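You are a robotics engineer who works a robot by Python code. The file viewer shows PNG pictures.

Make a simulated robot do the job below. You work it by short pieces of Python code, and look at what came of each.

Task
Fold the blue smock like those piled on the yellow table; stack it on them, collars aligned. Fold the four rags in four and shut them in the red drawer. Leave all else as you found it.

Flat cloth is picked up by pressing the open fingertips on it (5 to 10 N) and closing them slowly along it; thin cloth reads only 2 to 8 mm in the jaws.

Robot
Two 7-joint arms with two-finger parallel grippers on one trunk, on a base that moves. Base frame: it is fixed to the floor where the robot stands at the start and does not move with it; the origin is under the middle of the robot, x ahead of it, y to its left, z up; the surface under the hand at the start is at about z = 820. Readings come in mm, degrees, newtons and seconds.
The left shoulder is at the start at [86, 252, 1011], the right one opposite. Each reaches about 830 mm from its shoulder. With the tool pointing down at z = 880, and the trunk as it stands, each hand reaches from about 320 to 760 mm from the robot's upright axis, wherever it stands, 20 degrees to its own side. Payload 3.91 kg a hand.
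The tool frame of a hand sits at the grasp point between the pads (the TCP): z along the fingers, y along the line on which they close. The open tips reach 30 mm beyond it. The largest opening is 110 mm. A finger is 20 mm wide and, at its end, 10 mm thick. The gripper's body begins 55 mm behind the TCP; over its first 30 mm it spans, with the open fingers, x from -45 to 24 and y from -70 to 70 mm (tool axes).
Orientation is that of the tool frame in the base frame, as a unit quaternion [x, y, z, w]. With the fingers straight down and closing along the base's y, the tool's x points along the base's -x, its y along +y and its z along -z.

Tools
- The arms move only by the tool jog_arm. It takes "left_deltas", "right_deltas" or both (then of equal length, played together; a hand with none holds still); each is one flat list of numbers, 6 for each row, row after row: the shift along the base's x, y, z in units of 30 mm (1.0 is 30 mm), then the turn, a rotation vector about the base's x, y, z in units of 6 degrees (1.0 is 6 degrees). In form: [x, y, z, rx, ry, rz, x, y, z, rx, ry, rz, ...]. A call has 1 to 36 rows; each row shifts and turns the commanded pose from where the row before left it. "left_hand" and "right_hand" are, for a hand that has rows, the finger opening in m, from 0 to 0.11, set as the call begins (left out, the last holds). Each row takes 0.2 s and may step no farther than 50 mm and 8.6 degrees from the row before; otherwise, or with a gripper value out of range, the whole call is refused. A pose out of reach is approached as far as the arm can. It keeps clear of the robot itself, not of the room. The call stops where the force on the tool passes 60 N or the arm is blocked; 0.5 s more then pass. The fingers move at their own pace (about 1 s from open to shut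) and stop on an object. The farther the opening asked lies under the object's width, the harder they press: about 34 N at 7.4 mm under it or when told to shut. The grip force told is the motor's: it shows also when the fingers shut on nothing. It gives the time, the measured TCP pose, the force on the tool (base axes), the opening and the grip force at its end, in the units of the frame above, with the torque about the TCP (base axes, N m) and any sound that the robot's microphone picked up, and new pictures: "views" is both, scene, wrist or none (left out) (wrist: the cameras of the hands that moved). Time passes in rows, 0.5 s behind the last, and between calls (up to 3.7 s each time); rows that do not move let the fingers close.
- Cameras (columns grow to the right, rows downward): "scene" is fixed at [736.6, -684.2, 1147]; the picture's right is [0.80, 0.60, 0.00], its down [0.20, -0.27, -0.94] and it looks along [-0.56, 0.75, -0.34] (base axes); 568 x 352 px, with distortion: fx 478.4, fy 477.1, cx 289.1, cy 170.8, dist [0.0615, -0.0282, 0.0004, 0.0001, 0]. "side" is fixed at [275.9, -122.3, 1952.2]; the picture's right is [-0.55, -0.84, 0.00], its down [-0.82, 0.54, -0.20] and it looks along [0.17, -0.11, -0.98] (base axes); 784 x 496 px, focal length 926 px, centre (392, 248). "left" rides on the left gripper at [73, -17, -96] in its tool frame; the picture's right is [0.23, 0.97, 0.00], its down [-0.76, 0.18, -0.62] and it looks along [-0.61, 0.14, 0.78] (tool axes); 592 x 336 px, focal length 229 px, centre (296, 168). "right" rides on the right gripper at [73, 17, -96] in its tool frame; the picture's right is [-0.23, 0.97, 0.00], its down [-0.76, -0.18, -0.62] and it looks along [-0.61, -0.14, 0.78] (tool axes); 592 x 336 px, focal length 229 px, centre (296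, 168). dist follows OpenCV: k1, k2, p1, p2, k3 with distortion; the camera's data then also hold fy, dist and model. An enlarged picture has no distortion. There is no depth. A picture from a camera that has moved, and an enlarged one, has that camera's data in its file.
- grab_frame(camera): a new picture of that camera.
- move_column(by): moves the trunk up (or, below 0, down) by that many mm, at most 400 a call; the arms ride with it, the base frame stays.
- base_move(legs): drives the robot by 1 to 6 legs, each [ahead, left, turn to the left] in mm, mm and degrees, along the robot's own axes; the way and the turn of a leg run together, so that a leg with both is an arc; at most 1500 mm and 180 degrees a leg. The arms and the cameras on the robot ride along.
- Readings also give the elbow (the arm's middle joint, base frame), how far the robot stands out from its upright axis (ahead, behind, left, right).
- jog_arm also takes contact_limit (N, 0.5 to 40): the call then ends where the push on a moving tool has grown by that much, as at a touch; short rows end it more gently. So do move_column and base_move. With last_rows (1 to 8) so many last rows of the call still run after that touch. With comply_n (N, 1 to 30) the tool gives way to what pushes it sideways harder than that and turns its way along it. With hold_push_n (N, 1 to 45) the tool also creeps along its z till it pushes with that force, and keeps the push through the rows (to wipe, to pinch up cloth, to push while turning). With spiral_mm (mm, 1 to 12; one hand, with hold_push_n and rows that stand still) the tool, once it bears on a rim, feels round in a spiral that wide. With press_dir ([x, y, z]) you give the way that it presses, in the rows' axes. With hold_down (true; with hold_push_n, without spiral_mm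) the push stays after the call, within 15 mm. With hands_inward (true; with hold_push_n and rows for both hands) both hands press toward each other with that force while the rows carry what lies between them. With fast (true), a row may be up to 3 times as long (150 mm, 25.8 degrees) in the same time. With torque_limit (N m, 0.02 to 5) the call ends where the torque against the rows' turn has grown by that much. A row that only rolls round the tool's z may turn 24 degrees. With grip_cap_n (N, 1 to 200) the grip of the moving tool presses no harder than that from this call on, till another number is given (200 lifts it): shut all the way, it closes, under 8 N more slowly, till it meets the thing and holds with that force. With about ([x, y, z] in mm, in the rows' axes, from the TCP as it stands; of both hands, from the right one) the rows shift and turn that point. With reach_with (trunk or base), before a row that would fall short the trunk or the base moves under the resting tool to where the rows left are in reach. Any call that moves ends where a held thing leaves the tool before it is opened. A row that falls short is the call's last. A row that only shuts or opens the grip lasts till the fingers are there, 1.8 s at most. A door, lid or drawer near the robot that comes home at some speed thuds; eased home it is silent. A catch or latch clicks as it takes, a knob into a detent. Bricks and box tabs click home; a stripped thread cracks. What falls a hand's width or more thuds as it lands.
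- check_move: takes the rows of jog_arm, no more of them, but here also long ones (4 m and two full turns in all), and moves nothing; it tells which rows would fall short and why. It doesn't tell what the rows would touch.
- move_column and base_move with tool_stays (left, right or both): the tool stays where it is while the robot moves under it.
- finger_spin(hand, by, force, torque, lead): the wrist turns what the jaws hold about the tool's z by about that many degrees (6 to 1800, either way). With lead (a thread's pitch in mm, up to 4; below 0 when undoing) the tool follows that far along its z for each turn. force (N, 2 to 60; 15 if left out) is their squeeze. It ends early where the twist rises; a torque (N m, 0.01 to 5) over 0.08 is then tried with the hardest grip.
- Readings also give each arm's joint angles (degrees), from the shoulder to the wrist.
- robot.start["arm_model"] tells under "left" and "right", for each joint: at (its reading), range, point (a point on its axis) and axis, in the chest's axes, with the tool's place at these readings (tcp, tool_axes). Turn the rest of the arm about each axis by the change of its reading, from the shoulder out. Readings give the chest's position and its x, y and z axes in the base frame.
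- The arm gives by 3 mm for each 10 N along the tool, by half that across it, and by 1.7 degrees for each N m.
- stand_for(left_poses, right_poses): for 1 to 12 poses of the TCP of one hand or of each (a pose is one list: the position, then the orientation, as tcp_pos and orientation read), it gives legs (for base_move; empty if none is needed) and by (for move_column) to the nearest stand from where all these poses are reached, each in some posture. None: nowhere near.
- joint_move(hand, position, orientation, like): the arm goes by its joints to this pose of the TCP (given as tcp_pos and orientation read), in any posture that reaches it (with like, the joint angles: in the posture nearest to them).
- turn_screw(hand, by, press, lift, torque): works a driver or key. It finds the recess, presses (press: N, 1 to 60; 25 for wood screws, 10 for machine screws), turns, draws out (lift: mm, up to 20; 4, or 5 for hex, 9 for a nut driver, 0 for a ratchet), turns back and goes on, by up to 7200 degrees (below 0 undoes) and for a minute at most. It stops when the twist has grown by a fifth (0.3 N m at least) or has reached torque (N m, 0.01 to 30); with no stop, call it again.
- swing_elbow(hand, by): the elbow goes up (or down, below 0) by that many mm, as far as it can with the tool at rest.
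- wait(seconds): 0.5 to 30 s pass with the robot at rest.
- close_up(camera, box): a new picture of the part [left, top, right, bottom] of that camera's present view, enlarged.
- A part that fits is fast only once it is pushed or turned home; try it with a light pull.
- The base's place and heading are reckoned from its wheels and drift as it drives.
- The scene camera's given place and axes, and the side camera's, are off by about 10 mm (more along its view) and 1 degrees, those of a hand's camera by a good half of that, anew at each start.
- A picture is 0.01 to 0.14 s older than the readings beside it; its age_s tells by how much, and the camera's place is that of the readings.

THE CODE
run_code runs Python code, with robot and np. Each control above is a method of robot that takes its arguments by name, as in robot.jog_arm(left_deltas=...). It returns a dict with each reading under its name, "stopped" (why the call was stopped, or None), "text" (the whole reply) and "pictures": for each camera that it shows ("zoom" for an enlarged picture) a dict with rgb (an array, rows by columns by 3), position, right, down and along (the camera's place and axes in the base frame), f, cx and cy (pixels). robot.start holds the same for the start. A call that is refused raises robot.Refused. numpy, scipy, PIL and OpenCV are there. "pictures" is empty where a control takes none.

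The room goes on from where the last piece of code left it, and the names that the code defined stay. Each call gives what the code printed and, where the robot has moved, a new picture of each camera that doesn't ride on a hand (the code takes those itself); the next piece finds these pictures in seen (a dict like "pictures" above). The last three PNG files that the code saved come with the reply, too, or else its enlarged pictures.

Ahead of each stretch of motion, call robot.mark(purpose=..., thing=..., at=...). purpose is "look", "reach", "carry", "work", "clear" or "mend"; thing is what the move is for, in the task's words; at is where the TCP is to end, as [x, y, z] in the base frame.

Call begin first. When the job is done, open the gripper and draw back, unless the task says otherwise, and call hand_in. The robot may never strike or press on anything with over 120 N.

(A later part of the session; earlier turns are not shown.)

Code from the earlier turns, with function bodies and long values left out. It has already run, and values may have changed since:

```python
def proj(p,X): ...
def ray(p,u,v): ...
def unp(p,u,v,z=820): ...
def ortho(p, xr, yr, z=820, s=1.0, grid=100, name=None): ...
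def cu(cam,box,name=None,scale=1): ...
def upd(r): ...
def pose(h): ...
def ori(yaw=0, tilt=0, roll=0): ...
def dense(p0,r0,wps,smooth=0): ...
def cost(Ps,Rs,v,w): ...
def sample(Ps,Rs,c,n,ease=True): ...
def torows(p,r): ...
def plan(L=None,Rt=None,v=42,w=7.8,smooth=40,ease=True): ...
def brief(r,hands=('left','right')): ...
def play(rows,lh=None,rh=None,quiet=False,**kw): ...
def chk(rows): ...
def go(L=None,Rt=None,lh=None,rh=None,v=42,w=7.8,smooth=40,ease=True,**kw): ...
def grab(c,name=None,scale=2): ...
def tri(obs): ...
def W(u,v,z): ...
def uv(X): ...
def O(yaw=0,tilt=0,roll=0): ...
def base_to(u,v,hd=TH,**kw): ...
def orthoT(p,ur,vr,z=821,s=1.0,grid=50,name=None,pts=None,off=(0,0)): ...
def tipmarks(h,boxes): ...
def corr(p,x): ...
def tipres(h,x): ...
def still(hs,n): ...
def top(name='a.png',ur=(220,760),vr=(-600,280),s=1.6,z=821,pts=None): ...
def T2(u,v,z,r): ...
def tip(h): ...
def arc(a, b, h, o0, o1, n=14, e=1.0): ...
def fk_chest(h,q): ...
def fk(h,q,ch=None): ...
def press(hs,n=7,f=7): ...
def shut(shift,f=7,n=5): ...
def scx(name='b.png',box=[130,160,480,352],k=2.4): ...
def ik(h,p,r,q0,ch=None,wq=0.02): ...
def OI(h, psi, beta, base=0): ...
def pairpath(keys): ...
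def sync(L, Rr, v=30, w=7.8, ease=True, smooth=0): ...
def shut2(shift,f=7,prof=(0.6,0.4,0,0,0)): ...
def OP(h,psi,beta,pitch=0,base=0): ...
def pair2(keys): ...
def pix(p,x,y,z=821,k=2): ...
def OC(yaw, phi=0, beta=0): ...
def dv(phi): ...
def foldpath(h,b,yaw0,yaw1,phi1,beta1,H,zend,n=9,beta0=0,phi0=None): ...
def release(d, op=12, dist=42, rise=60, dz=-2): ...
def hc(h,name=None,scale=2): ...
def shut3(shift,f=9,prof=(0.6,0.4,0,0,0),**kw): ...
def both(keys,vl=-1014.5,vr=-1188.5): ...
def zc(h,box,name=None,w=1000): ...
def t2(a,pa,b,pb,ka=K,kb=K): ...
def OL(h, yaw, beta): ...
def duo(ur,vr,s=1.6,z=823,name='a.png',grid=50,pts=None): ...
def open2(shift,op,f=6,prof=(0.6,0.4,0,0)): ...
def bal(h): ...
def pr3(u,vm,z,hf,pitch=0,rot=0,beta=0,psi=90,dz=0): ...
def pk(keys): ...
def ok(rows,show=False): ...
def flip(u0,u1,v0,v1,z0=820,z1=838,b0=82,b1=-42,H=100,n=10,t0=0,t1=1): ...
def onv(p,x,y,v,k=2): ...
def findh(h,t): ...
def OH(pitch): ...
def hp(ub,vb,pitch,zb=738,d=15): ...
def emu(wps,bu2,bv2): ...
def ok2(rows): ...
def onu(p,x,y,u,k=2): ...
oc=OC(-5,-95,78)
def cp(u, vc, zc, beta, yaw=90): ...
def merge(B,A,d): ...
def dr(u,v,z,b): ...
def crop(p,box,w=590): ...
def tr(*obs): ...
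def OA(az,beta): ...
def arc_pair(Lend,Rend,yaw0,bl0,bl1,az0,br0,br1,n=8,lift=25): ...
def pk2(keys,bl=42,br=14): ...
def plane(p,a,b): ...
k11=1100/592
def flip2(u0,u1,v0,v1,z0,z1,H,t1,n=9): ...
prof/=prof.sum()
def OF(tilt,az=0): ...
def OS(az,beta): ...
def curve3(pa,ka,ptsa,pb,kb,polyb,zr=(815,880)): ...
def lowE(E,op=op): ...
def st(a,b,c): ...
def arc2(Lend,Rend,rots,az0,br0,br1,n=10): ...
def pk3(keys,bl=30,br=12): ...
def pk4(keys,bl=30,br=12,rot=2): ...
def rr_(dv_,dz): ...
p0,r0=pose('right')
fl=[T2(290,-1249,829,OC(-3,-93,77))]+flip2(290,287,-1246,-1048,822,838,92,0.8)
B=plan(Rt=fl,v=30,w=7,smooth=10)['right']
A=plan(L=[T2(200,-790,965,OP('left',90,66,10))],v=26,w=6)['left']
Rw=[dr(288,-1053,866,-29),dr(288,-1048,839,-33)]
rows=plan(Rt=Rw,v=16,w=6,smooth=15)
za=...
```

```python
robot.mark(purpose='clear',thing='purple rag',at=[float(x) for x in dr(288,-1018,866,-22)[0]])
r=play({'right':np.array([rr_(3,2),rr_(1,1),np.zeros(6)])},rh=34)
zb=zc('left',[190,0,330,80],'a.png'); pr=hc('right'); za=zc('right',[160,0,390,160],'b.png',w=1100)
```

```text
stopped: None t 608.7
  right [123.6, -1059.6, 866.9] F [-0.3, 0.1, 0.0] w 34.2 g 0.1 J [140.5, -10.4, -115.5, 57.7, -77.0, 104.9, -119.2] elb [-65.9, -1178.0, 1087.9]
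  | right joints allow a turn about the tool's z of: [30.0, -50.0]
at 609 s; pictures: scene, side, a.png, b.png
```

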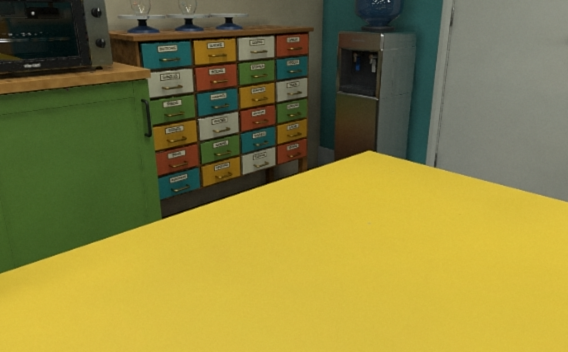

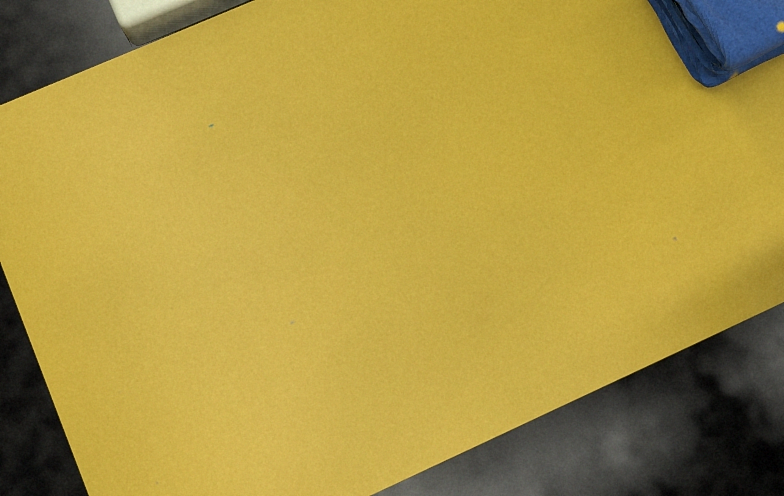

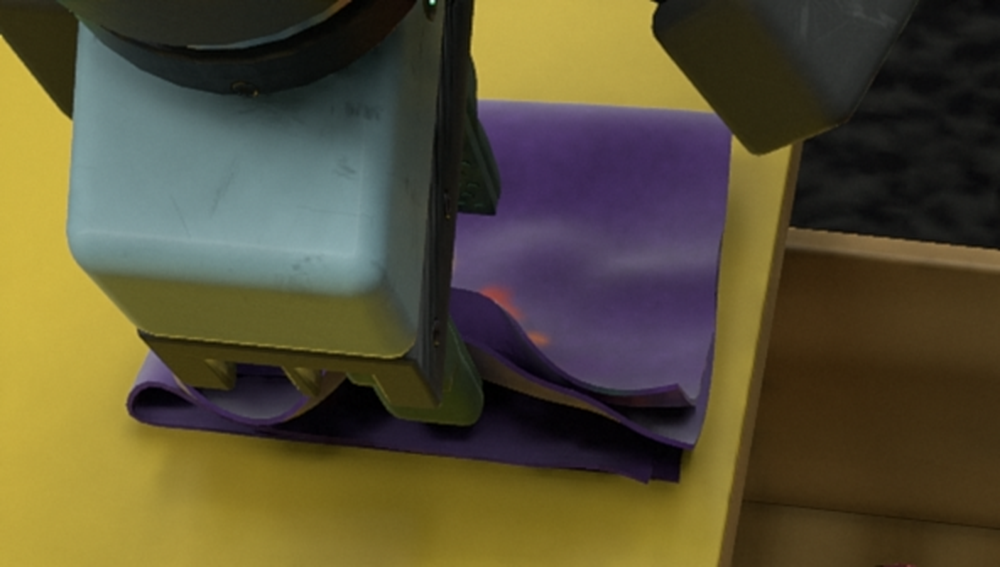

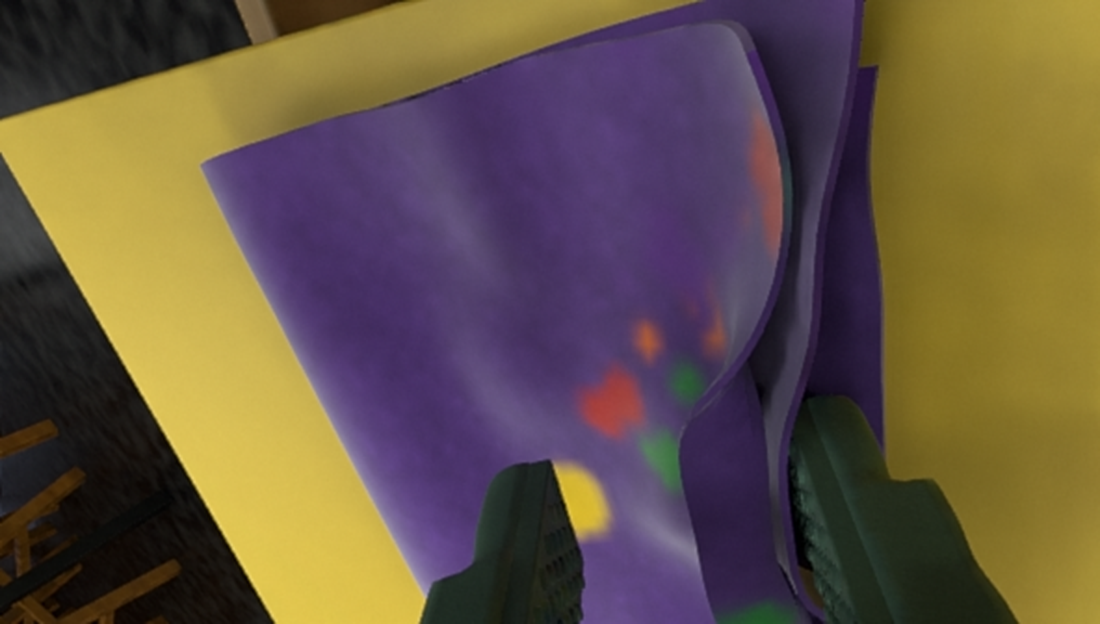

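```python
rows=sync(None,[dr(288,-1026,842,-26),dr(288,-1006,841,-18),dr(288,-1004,868,-14)],v=13,w=4)
if ok(rows):
    r=play(rows)
    zb=zc('left',[190,0,330,80],'a.png'); pr=hc('right','b.png'); print(tip('right'))
```

```text
stopped: None t 610.5
  right [128.3, -1030.2, 897.4] F [0.0, -0.1, 0.1] w 34.2 g 0.0 J [142.3, -3.6, -105.8, 63.0, -73.4, 96.0, -117.1] elb [-68.1, -1215.1, 1103.9]
  | right joints allow a turn about the tool's z of: [270.0, -50.0]
[  287.97 -1004.73   868.3 ]
at 610 s; pictures: scene, side, a.png, b.png
```

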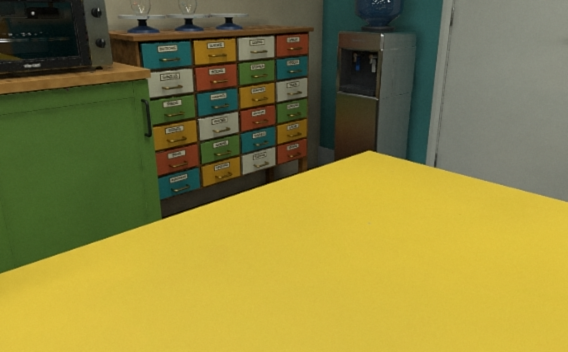

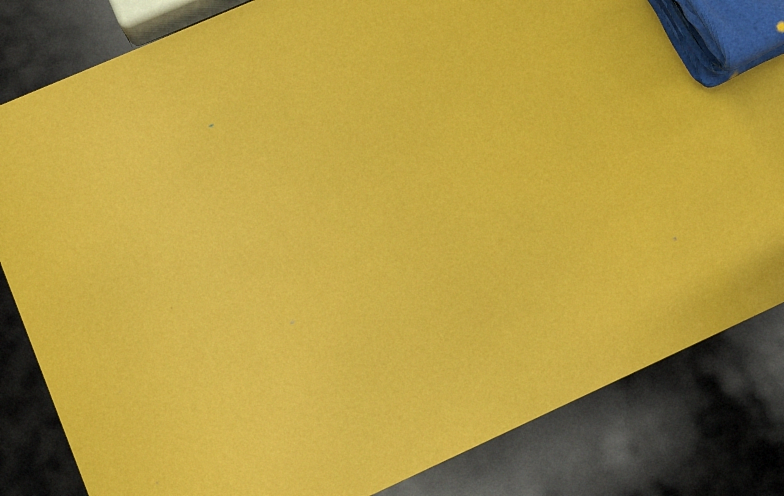

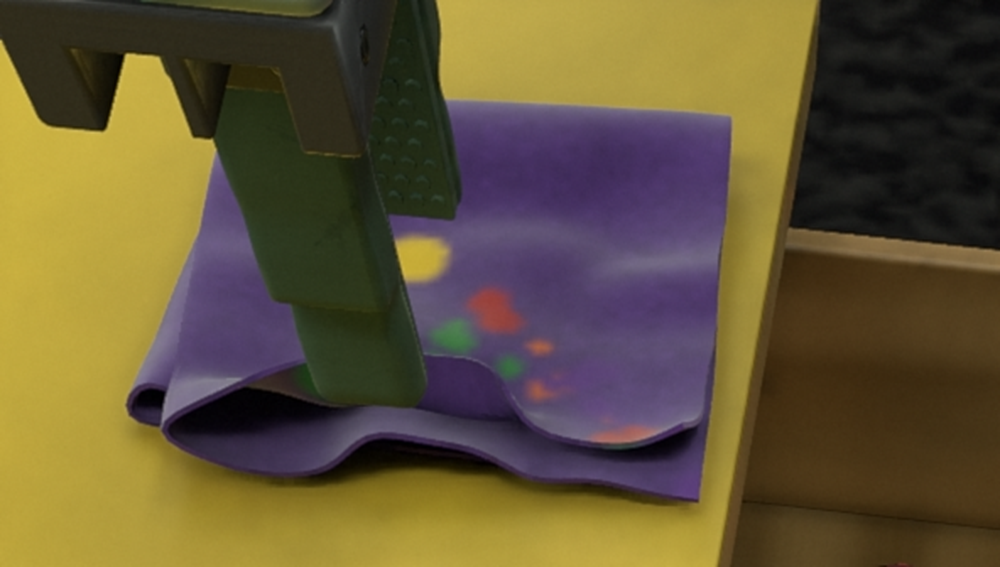

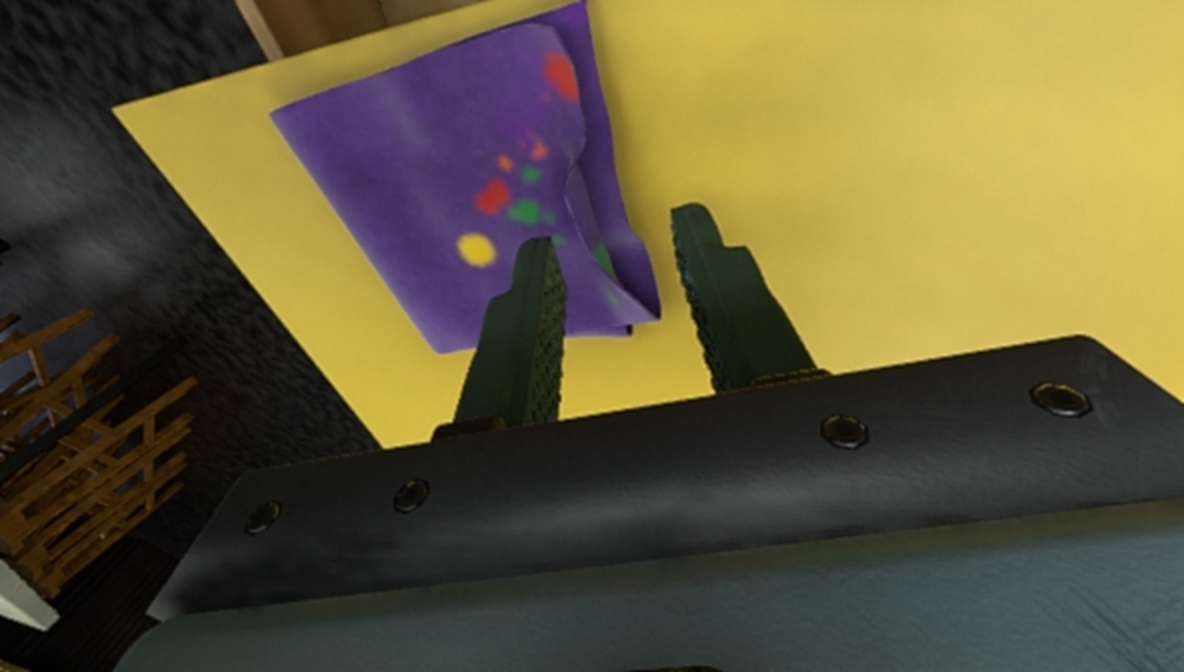

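```python
print([tuple(pix(pr,*xy,z).round()) for xy,z in [((271,114),834),((435,352),834),((586,2),823),((660,318),828),((631,333),826)]])
Rw=[dr(292,-1080,897,4),dr(294,-1200,895,40),T2(296,-1305,855,OC(-4,-94,70)),T2(296,-1318,822,oc)]
Lw=[T2(262,-920,925,OC(90,90,48)),T2(293,-1040,876,OC(90,90,38)),cp(297,-1068,834,36)]
B=plan(Rt=Rw,v=36,w=7.5,smooth=25)['right']; A=plan(L=Lw,v=34,w=6,smooth=25)['left']
n=max(len(B),len(A)+7); rows={'right':np.vstack([B,np.zeros((n-len(B),6))]),'left':np.vstack([np.zeros((n-len(A),6)),A])}; print(len(A),len(B),n)
if ok(rows):
    robot.mark(purpose='reach',thing='purple rag',at=[float(x) for x in Lw[-1][0]])
    r=play(rows,lh=54,rh=58)
    pl=hc('left','a.png'); print(tip('left'),tip('right'))
```

```text
[(np.float64(235.0), np.float64(-1137.0)), (np.float64(359.0), np.float64(-1129.0)), (np.float64(229.0), np.float64(-1011.0)), (np.float64(347.0), np.float64(-1005.0)), (np.float64(357.0), np.float64(-1020.0))]
11 14 18
stopped: None t 614.8
  right [79.4, -1375.9, 828.0] F [-0.2, 2.2, 0.0] w 58.2 g 0.0 J [73.6, 47.3, -23.3, 67.3, -51.2, 88.8, -172.9] elb [-261.9, -1473.9, 850.8]
  left [127.6, -1092.0, 863.6] F [0.6, -0.1, -0.1] w 53.8 g 0.2 J [126.5, 17.2, -92.5, 80.2, -69.1, 56.8, -33.1] elb [21.8, -699.1, 1025.0]
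  | left joints allow a turn about the tool's z of: [140.0, -250.0] | right joints allow a turn about the tool's z of: [360.0, 0.0]
[  296.73 -1076.28   839.36] [  296.11 -1317.31   821.7 ]
at 615 s; pictures: scene, side, a.png
```

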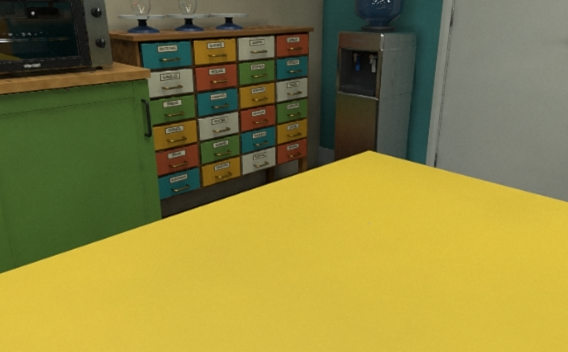

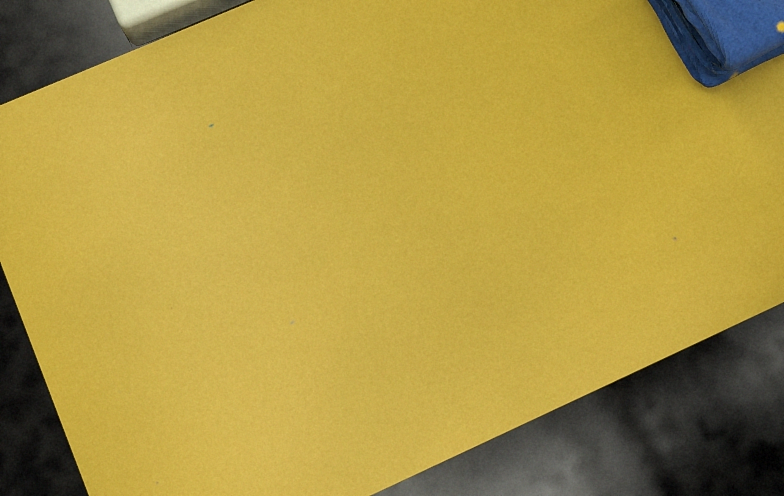

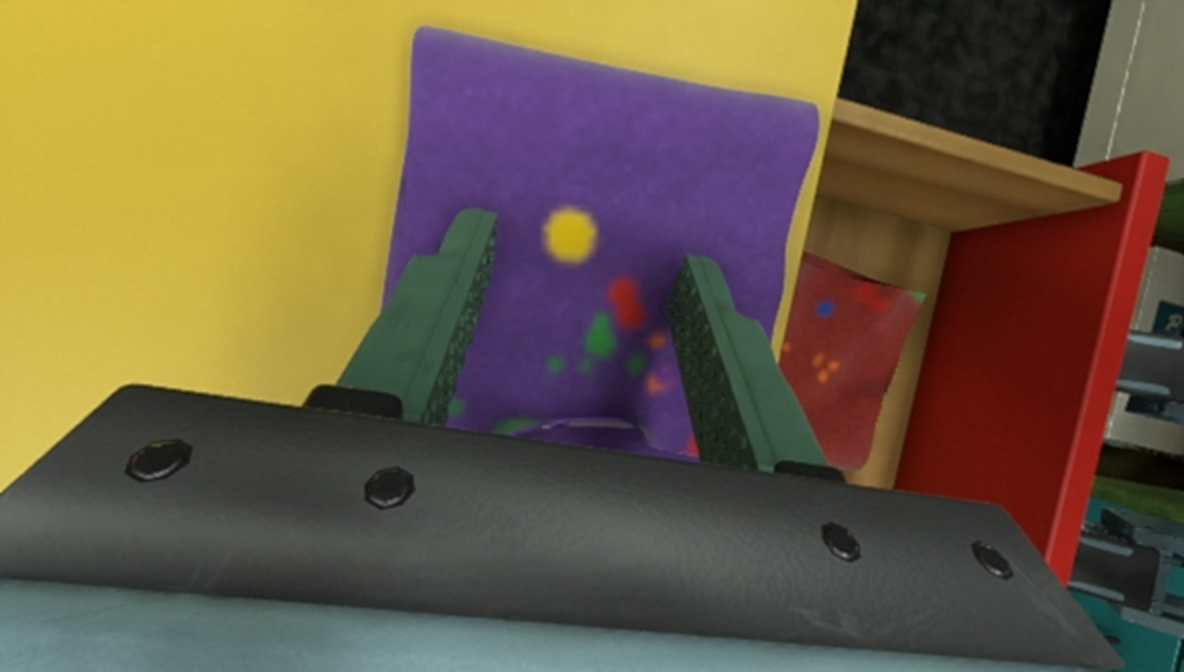

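```python
a_,b_=pix(pl,420,27,832),pix(pl,817,105,832); print(a_,b_); sh=-1273-(a_[1]+b_[1])/2; print(sh)
robot.mark(purpose='work',thing='purple rag',at=[float(x) for x in cp(303,-1068+sh,824,36)[0]])
r=play(plan(L=[cp(297,-1068,825,36)],v=10),quiet=True)
r=play(still(['left'],3),hold_push_n=5,press_dir=[0,0,-1]); print(tip('left'))
rows={'left':np.array([np.r_[W(6*k,sh*k,0)/30,0,0,0] for k in prof])}
if r['left_contact_force'][2]>2.5 and ok(rows):
    r=play(rows,hold_push_n=5,press_dir=[0,0,-1]); print(tip('left'))
    pl=hc('left','a.png'); pr=hc('right','b.png')
```

```text
[  356.22 -1134.65] [  230.89 -1142.64]
-134.35589174364532
stopped: None t 616.3
  left [128.1, -1092.1, 851.5] F [-0.1, 0.1, 5.5] w 53.8 g 0.0 J [125.5, 17.3, -93.1, 80.4, -70.2, 55.6, -33.1] elb [22.9, -698.1, 1019.1]
  | left joints allow a turn about the tool's z of: [140.0, -250.0]
[  297.43 -1076.29   827.26]
stopped: None t 618.4
  left [112.9, -1224.2, 851.7] F [0.1, 1.4, 5.0] w 53.8 g 0.1 J [124.3, -6.3, -91.5, 55.6, -70.6, 57.2, -33.8] elb [1.9, -834.1, 1013.1]
  | left joints allow a turn about the tool's z of: [140.0, -210.0]
[  303.07 -1209.07   827.41]
at 619 s; pictures: scene, side, a.png, b.png
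```

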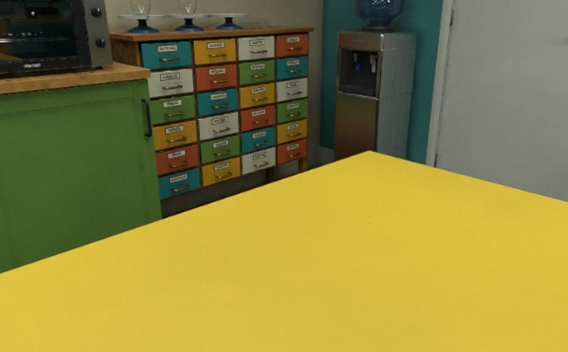

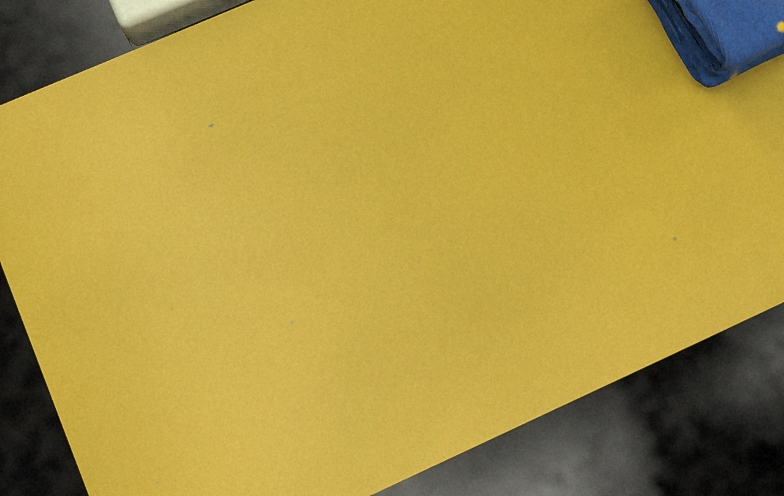

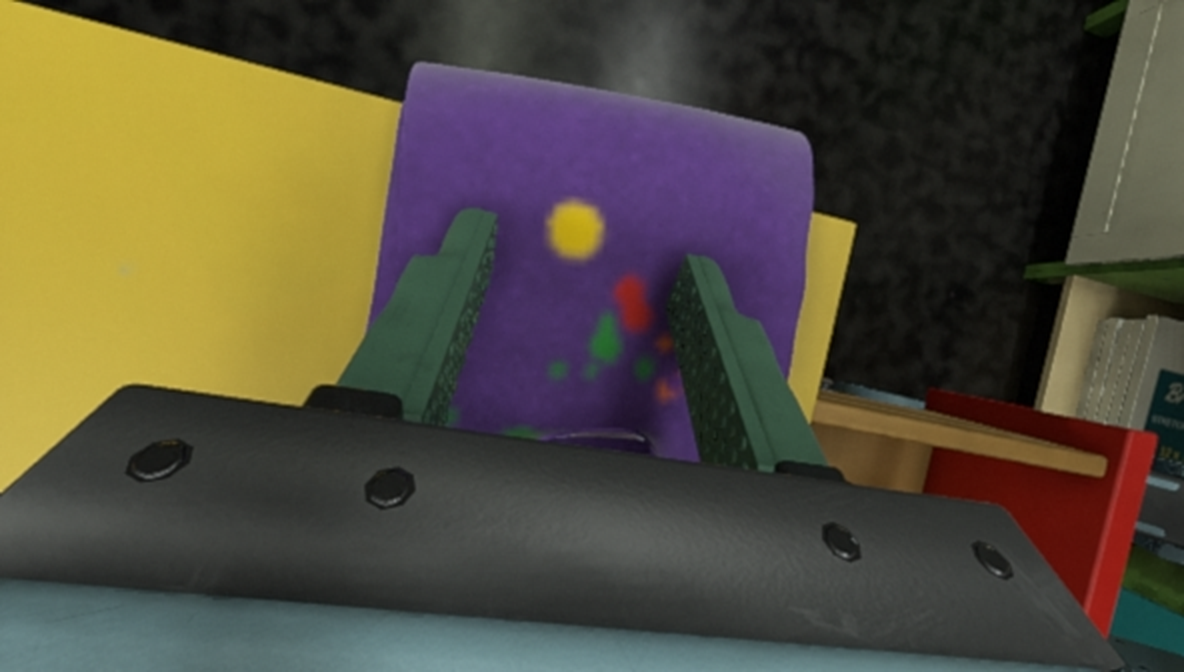

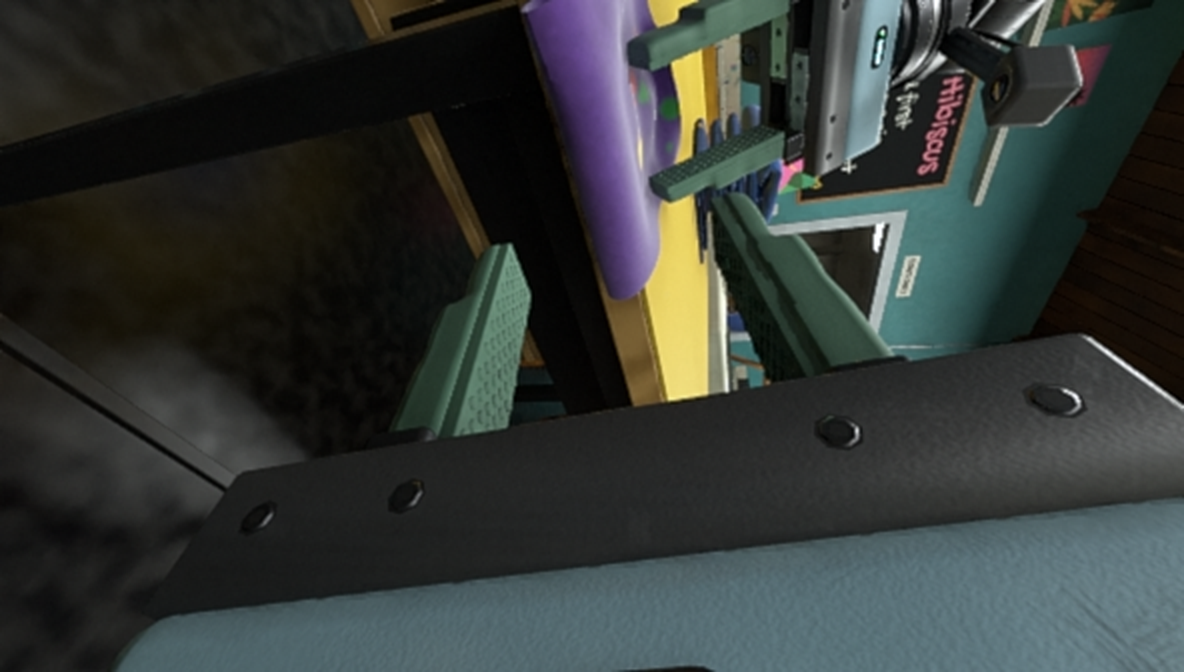

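```python
print([tuple(onv(pr,*xy,-1262)) for xy in [(612,296),(565,160),(527,10)]])
Rw=[T2(299,-1290,816,oc),T2(300,-1247,816,oc)]
robot.mark(purpose='reach',thing='purple rag',at=[float(x) for x in Rw[-1][0]])
r=go(Rt=Rw,v=20,smooth=15,quiet=True); pr=hc('right','c.png')
r=play(still(['right'],1),rh=0); pr=hc('right','b.png'); pl=hc('left','a.png'); print(tip('right'))
```

```text
[(np.float64(359.9), np.float64(-1262.0), np.float64(797.5)), (np.float64(289.2), np.float64(-1262.0), np.float64(794.7)), (np.float64(239.6), np.float64(-1262.0), np.float64(797.2))]
stopped: None t 621.4
  right [93.8, -1308.0, 822.0] F [0.4, 2.6, -0.1] w 3.8 g 33.4 J [71.4, 43.4, -25.0, 76.0, -54.2, 79.9, -168.2] elb [-257.0, -1458.0, 832.0]
  | right joints allow a turn about the tool's z of: [360.0, -10.0]
[  299.75 -1247.96   815.86]
at 622 s; pictures: scene, side, c.png, b.png, a.png
```

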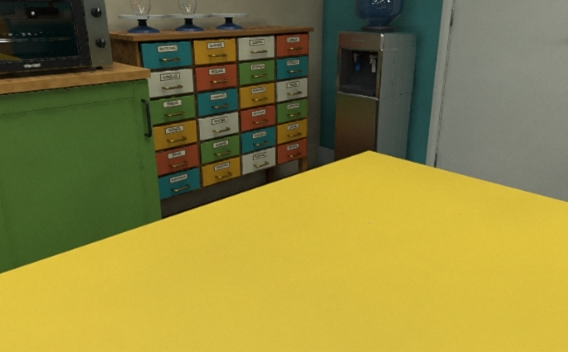

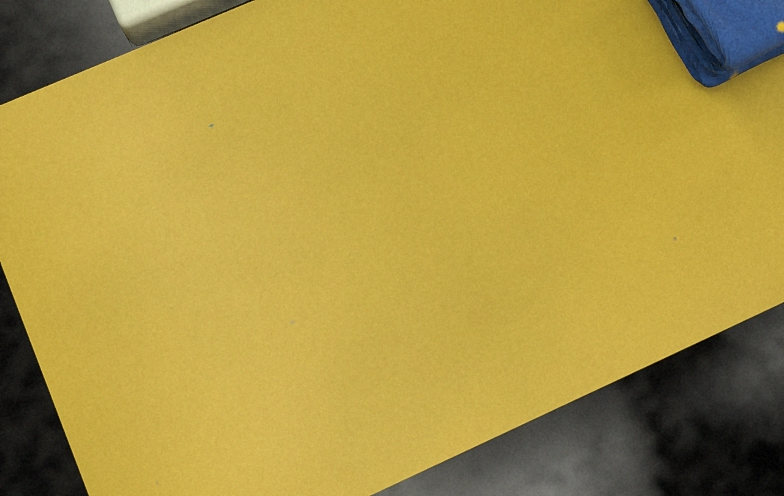

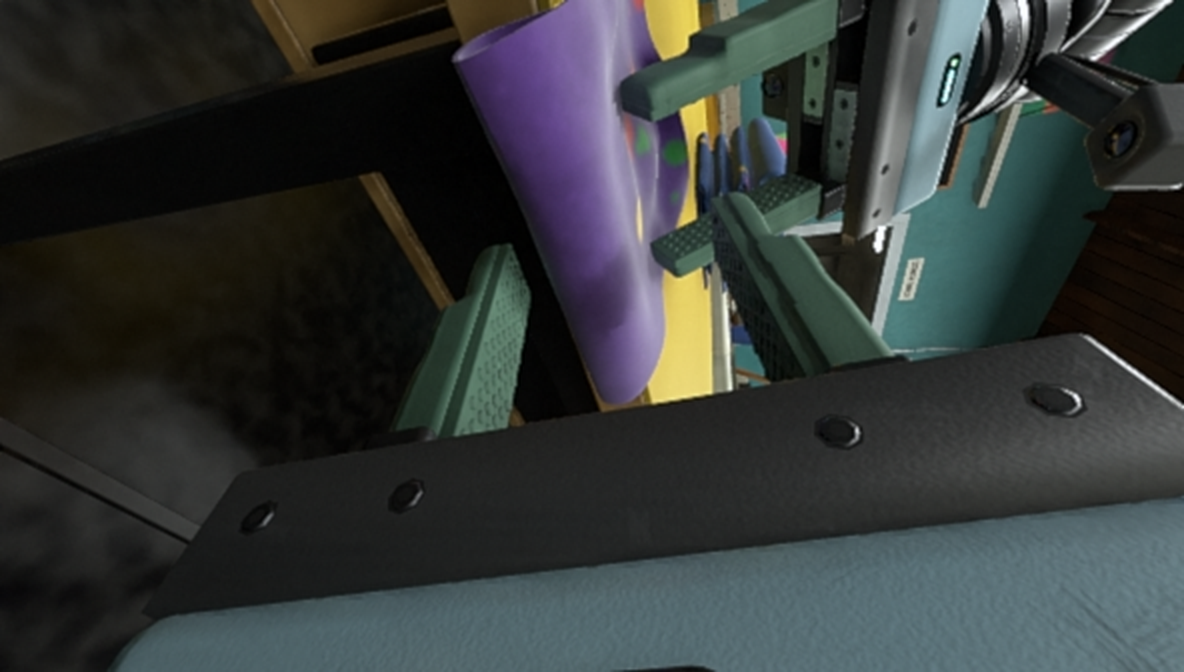

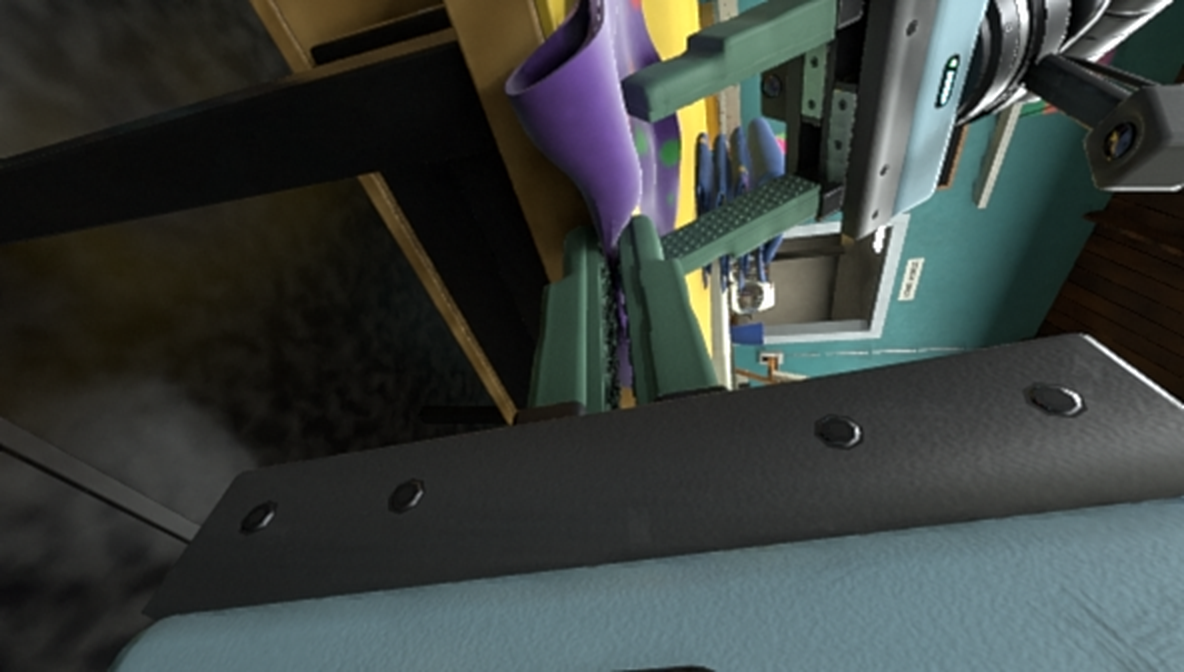

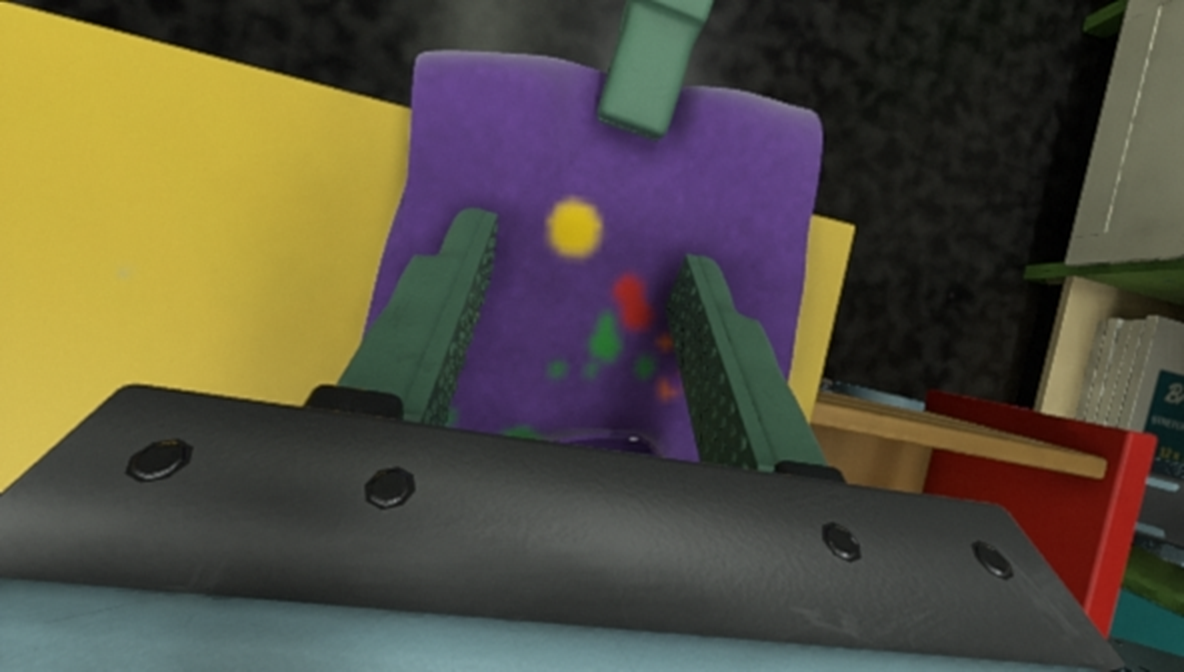

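```python
pL,rL=pose('left')
Lw=[(pL+[0,0,35],rL),T2(260,-1000,930,OC(90,90,36)),T2(150,-800,940,OP('left',90,30,5)),T2(70,-740,920,OP('left',90,25,5))]
lift=[T2(298,-1256,850,OC(-4,-94,72)),dr(275,-1250,925,48),dr(200,-1235,950,15),dr(146,-1215,925,-18)]
drape=[dr(143,-1208,885,-24),dr(143,-1200,862,-26),dr(143,-1138,828,-29),dr(143,-1086,780,-30),dr(143,-1052,750,-30)]
A=plan(L=Lw,v=42,w=7,smooth=25)['left']
B=plan(Rt=lift+drape+[dr(143,-1044,726,-32)],v=44,w=8,smooth=20)['right']; rows=merge(A,B,3); print(len(rows['left']),ok2(rows))
```

```text
23 OK
at 622 s; pictures: scene, side
```

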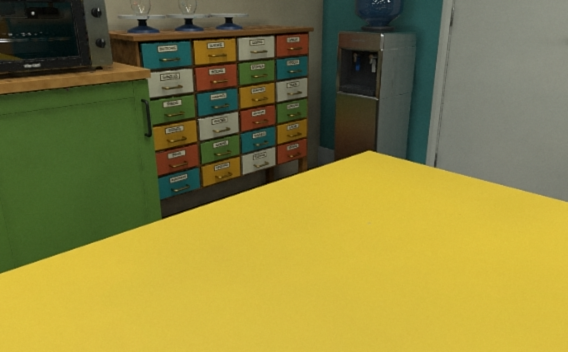

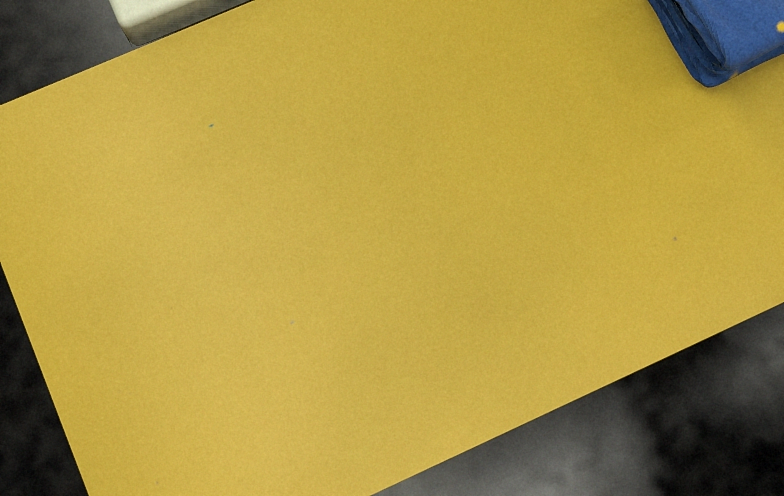

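```python
B=plan(Rt=lift,v=30,w=7.5,smooth=25)['right']; rows=merge(A,B,3)
if ok(rows):
    robot.mark(purpose='carry',thing='purple rag',at=[float(x) for x in dr(143,-1044,726,-32)[0]])
    r=play(rows,lh=32)
    pl=hc('left','a.png'); pr=hc('right','b.png'); print(tip('left'),tip('right'))
```

```text
stopped: None t 626.1
  left [-47.6, -728.9, 943.7] F [0.2, -0.1, -0.2] w 31.7 g 0.1 J [139.9, 86.1, -82.4, 137.7, -61.6, 81.4, -36.5] elb [-209.9, -398.0, 1032.0]
  right [-44.1, -1212.5, 952.2] F [0.0, 0.0, 0.0] w 3.8 g 34.5 J [139.8, 38.2, -85.1, 118.5, -75.7, 114.4, -98.8] elb [-152.9, -1436.9, 1089.1]
  | left joints allow a turn about the tool's z of: [130.0, -210.0] | right joints allow a turn about the tool's z of: [280.0, -70.0]
[  69.35 -739.87  916.53] [  146.18 -1213.68   923.65]
at 627 s; pictures: scene, side, a.png, b.png
```

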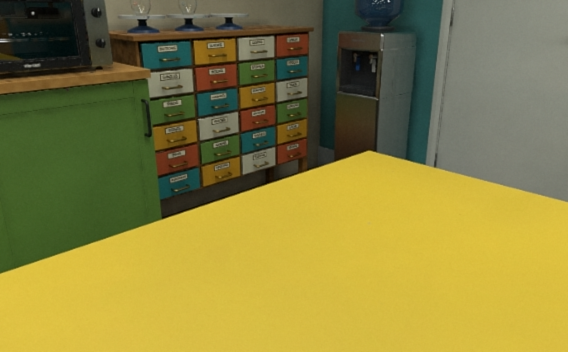

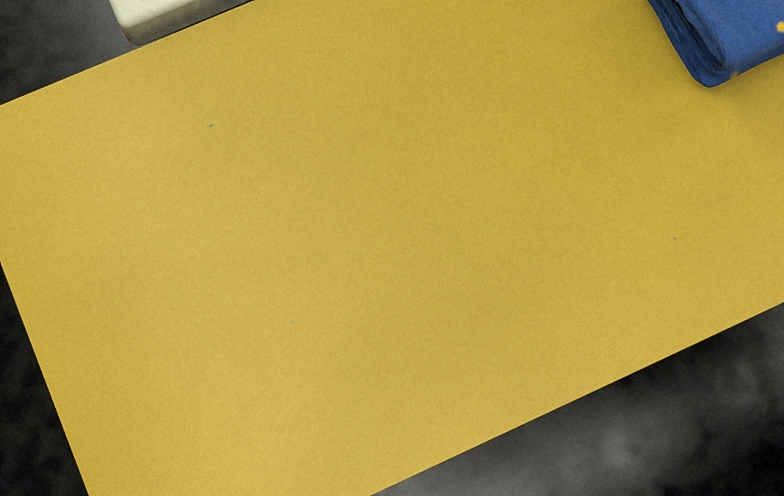

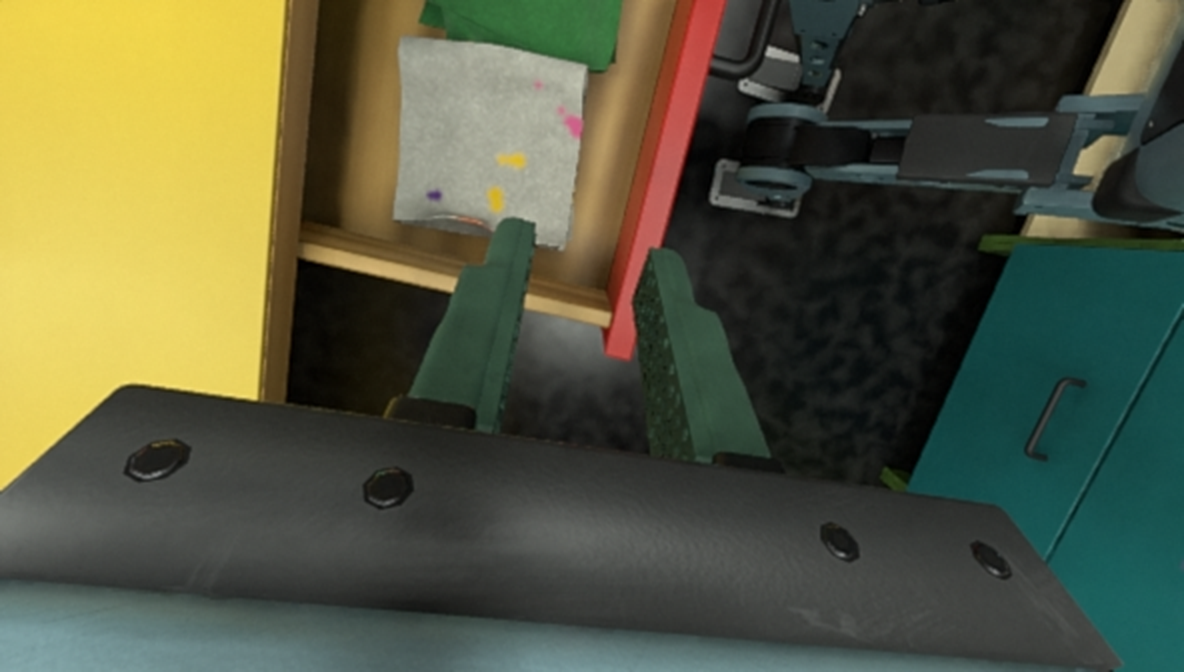

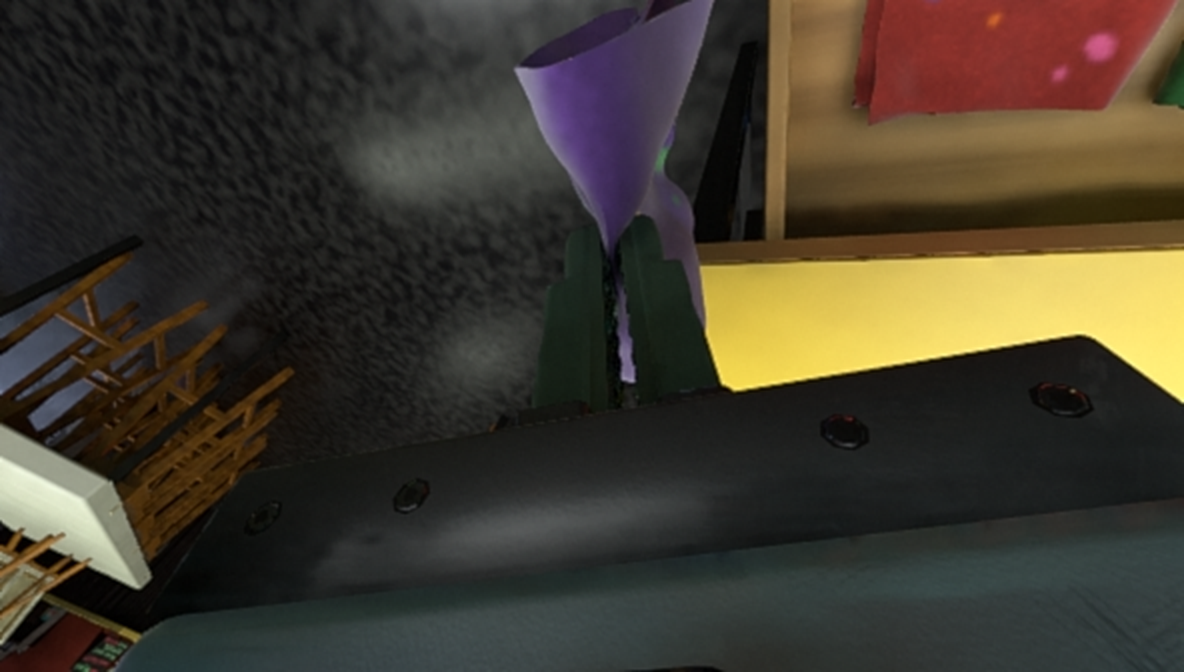

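```python
print('wall',pix(pr,768,120,781),pix(pr,788,120,781),'table',pix(pr,705,265,820),pix(pr,1100,255,820))
print('red',pix(pr,868,122,706),pix(pr,1108,110,712))
for z in (830,870,910): print(z,pix(pr,713,2,z),pix(pr,693,230,z),pix(pr,516,69,z))
za=zc('right',[240,0,380,200],'a.png',w=1000)
```

```text
wall [  159.44 -1174.75] [  160.9  -1165.46] table [  218.65 -1206.24] [  222.08 -1043.9 ]
red [  192.74 -1119.44] [  201.95 -1009.25]
830 [  100.16 -1191.9 ] [  191.54 -1208.56] [  106.23 -1277.72]
870 [   96.29 -1187.18] [  170.21 -1200.66] [  101.2 -1256.6]
910 [   92.43 -1182.47] [  148.88 -1192.77] [   96.18 -1235.49]
at 627 s; pictures: a.png
```

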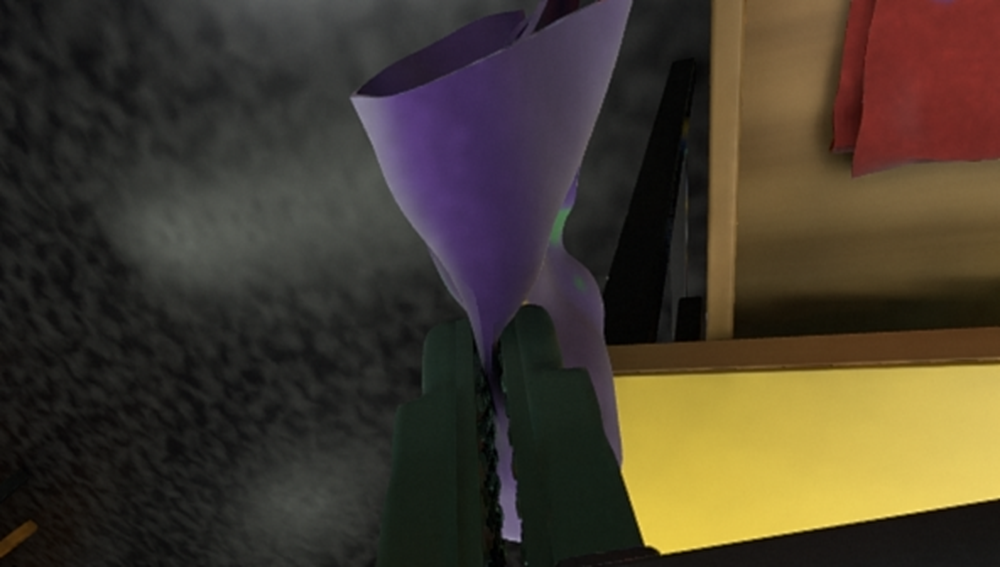

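```python
drape=[dr(142,-1214,885,-23),dr(141,-1206,862,-26),dr(141,-1138,830,-29),dr(141,-1084,782,-30),dr(141,-1046,752,-30)]
rows=plan(Rt=drape,v=20,w=6,smooth=20)
if ok(rows):
    r=play(rows); pr=hc('right','a.png'); pl=hc('left'); print(tip('right'))
```

```text
stopped: None t 629.9
  right [-22.4, -1040.8, 778.6] F [-0.3, 0.0, -0.1] w 3.8 g 33.5 J [135.6, -2.1, -112.9, 96.3, -78.9, 95.7, -86.2] elb [-60.1, -1227.0, 1063.9]
  | right joints allow a turn about the tool's z of: [190.0, -80.0]
[  140.62 -1046.45   752.59]
at 630 s; pictures: scene, side, a.png
```

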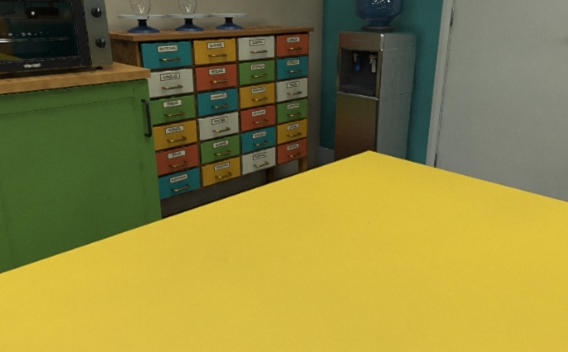

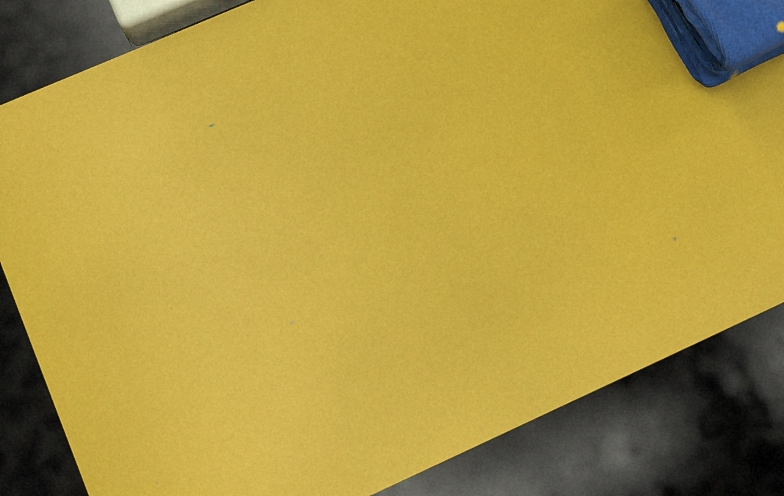

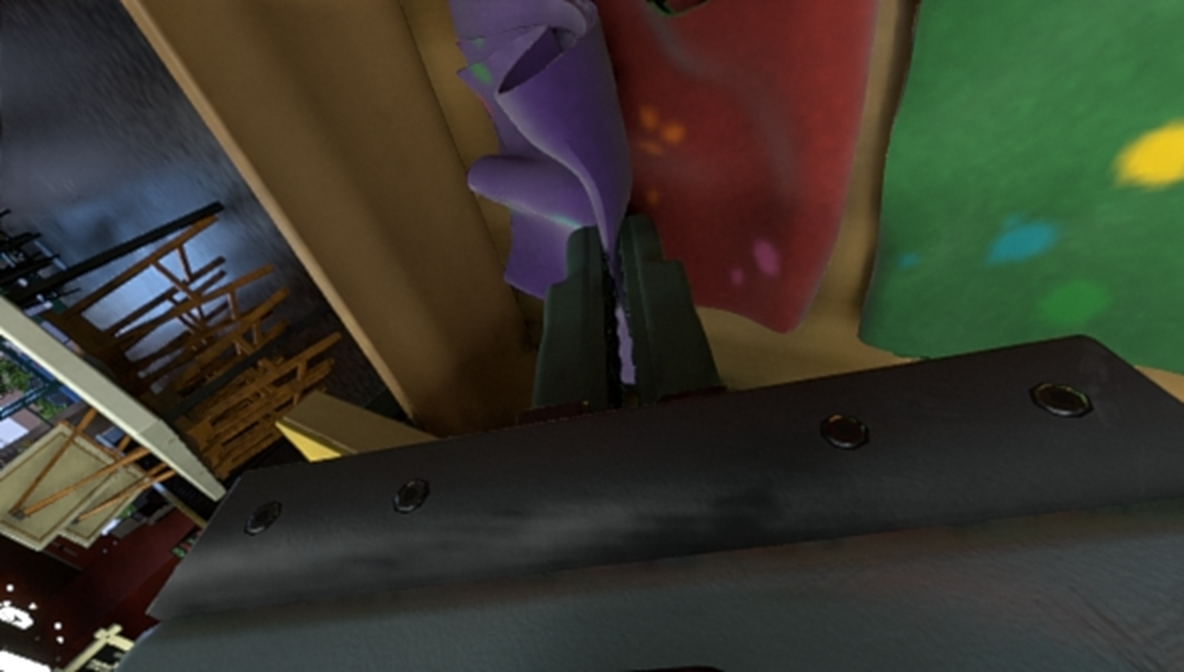

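```python
za=zc('right',[190,0,360,160],'a.png',w=1200); pl=hc('left','b.png')
orthoT(pr,(40,240),(-1180,-980),z=715,s=4,name='c.png'); print(uv(pr['position']))
```

```text
[  74.49 -977.36  856.01]
at 630 s; pictures: a.png, b.png, c.png
```

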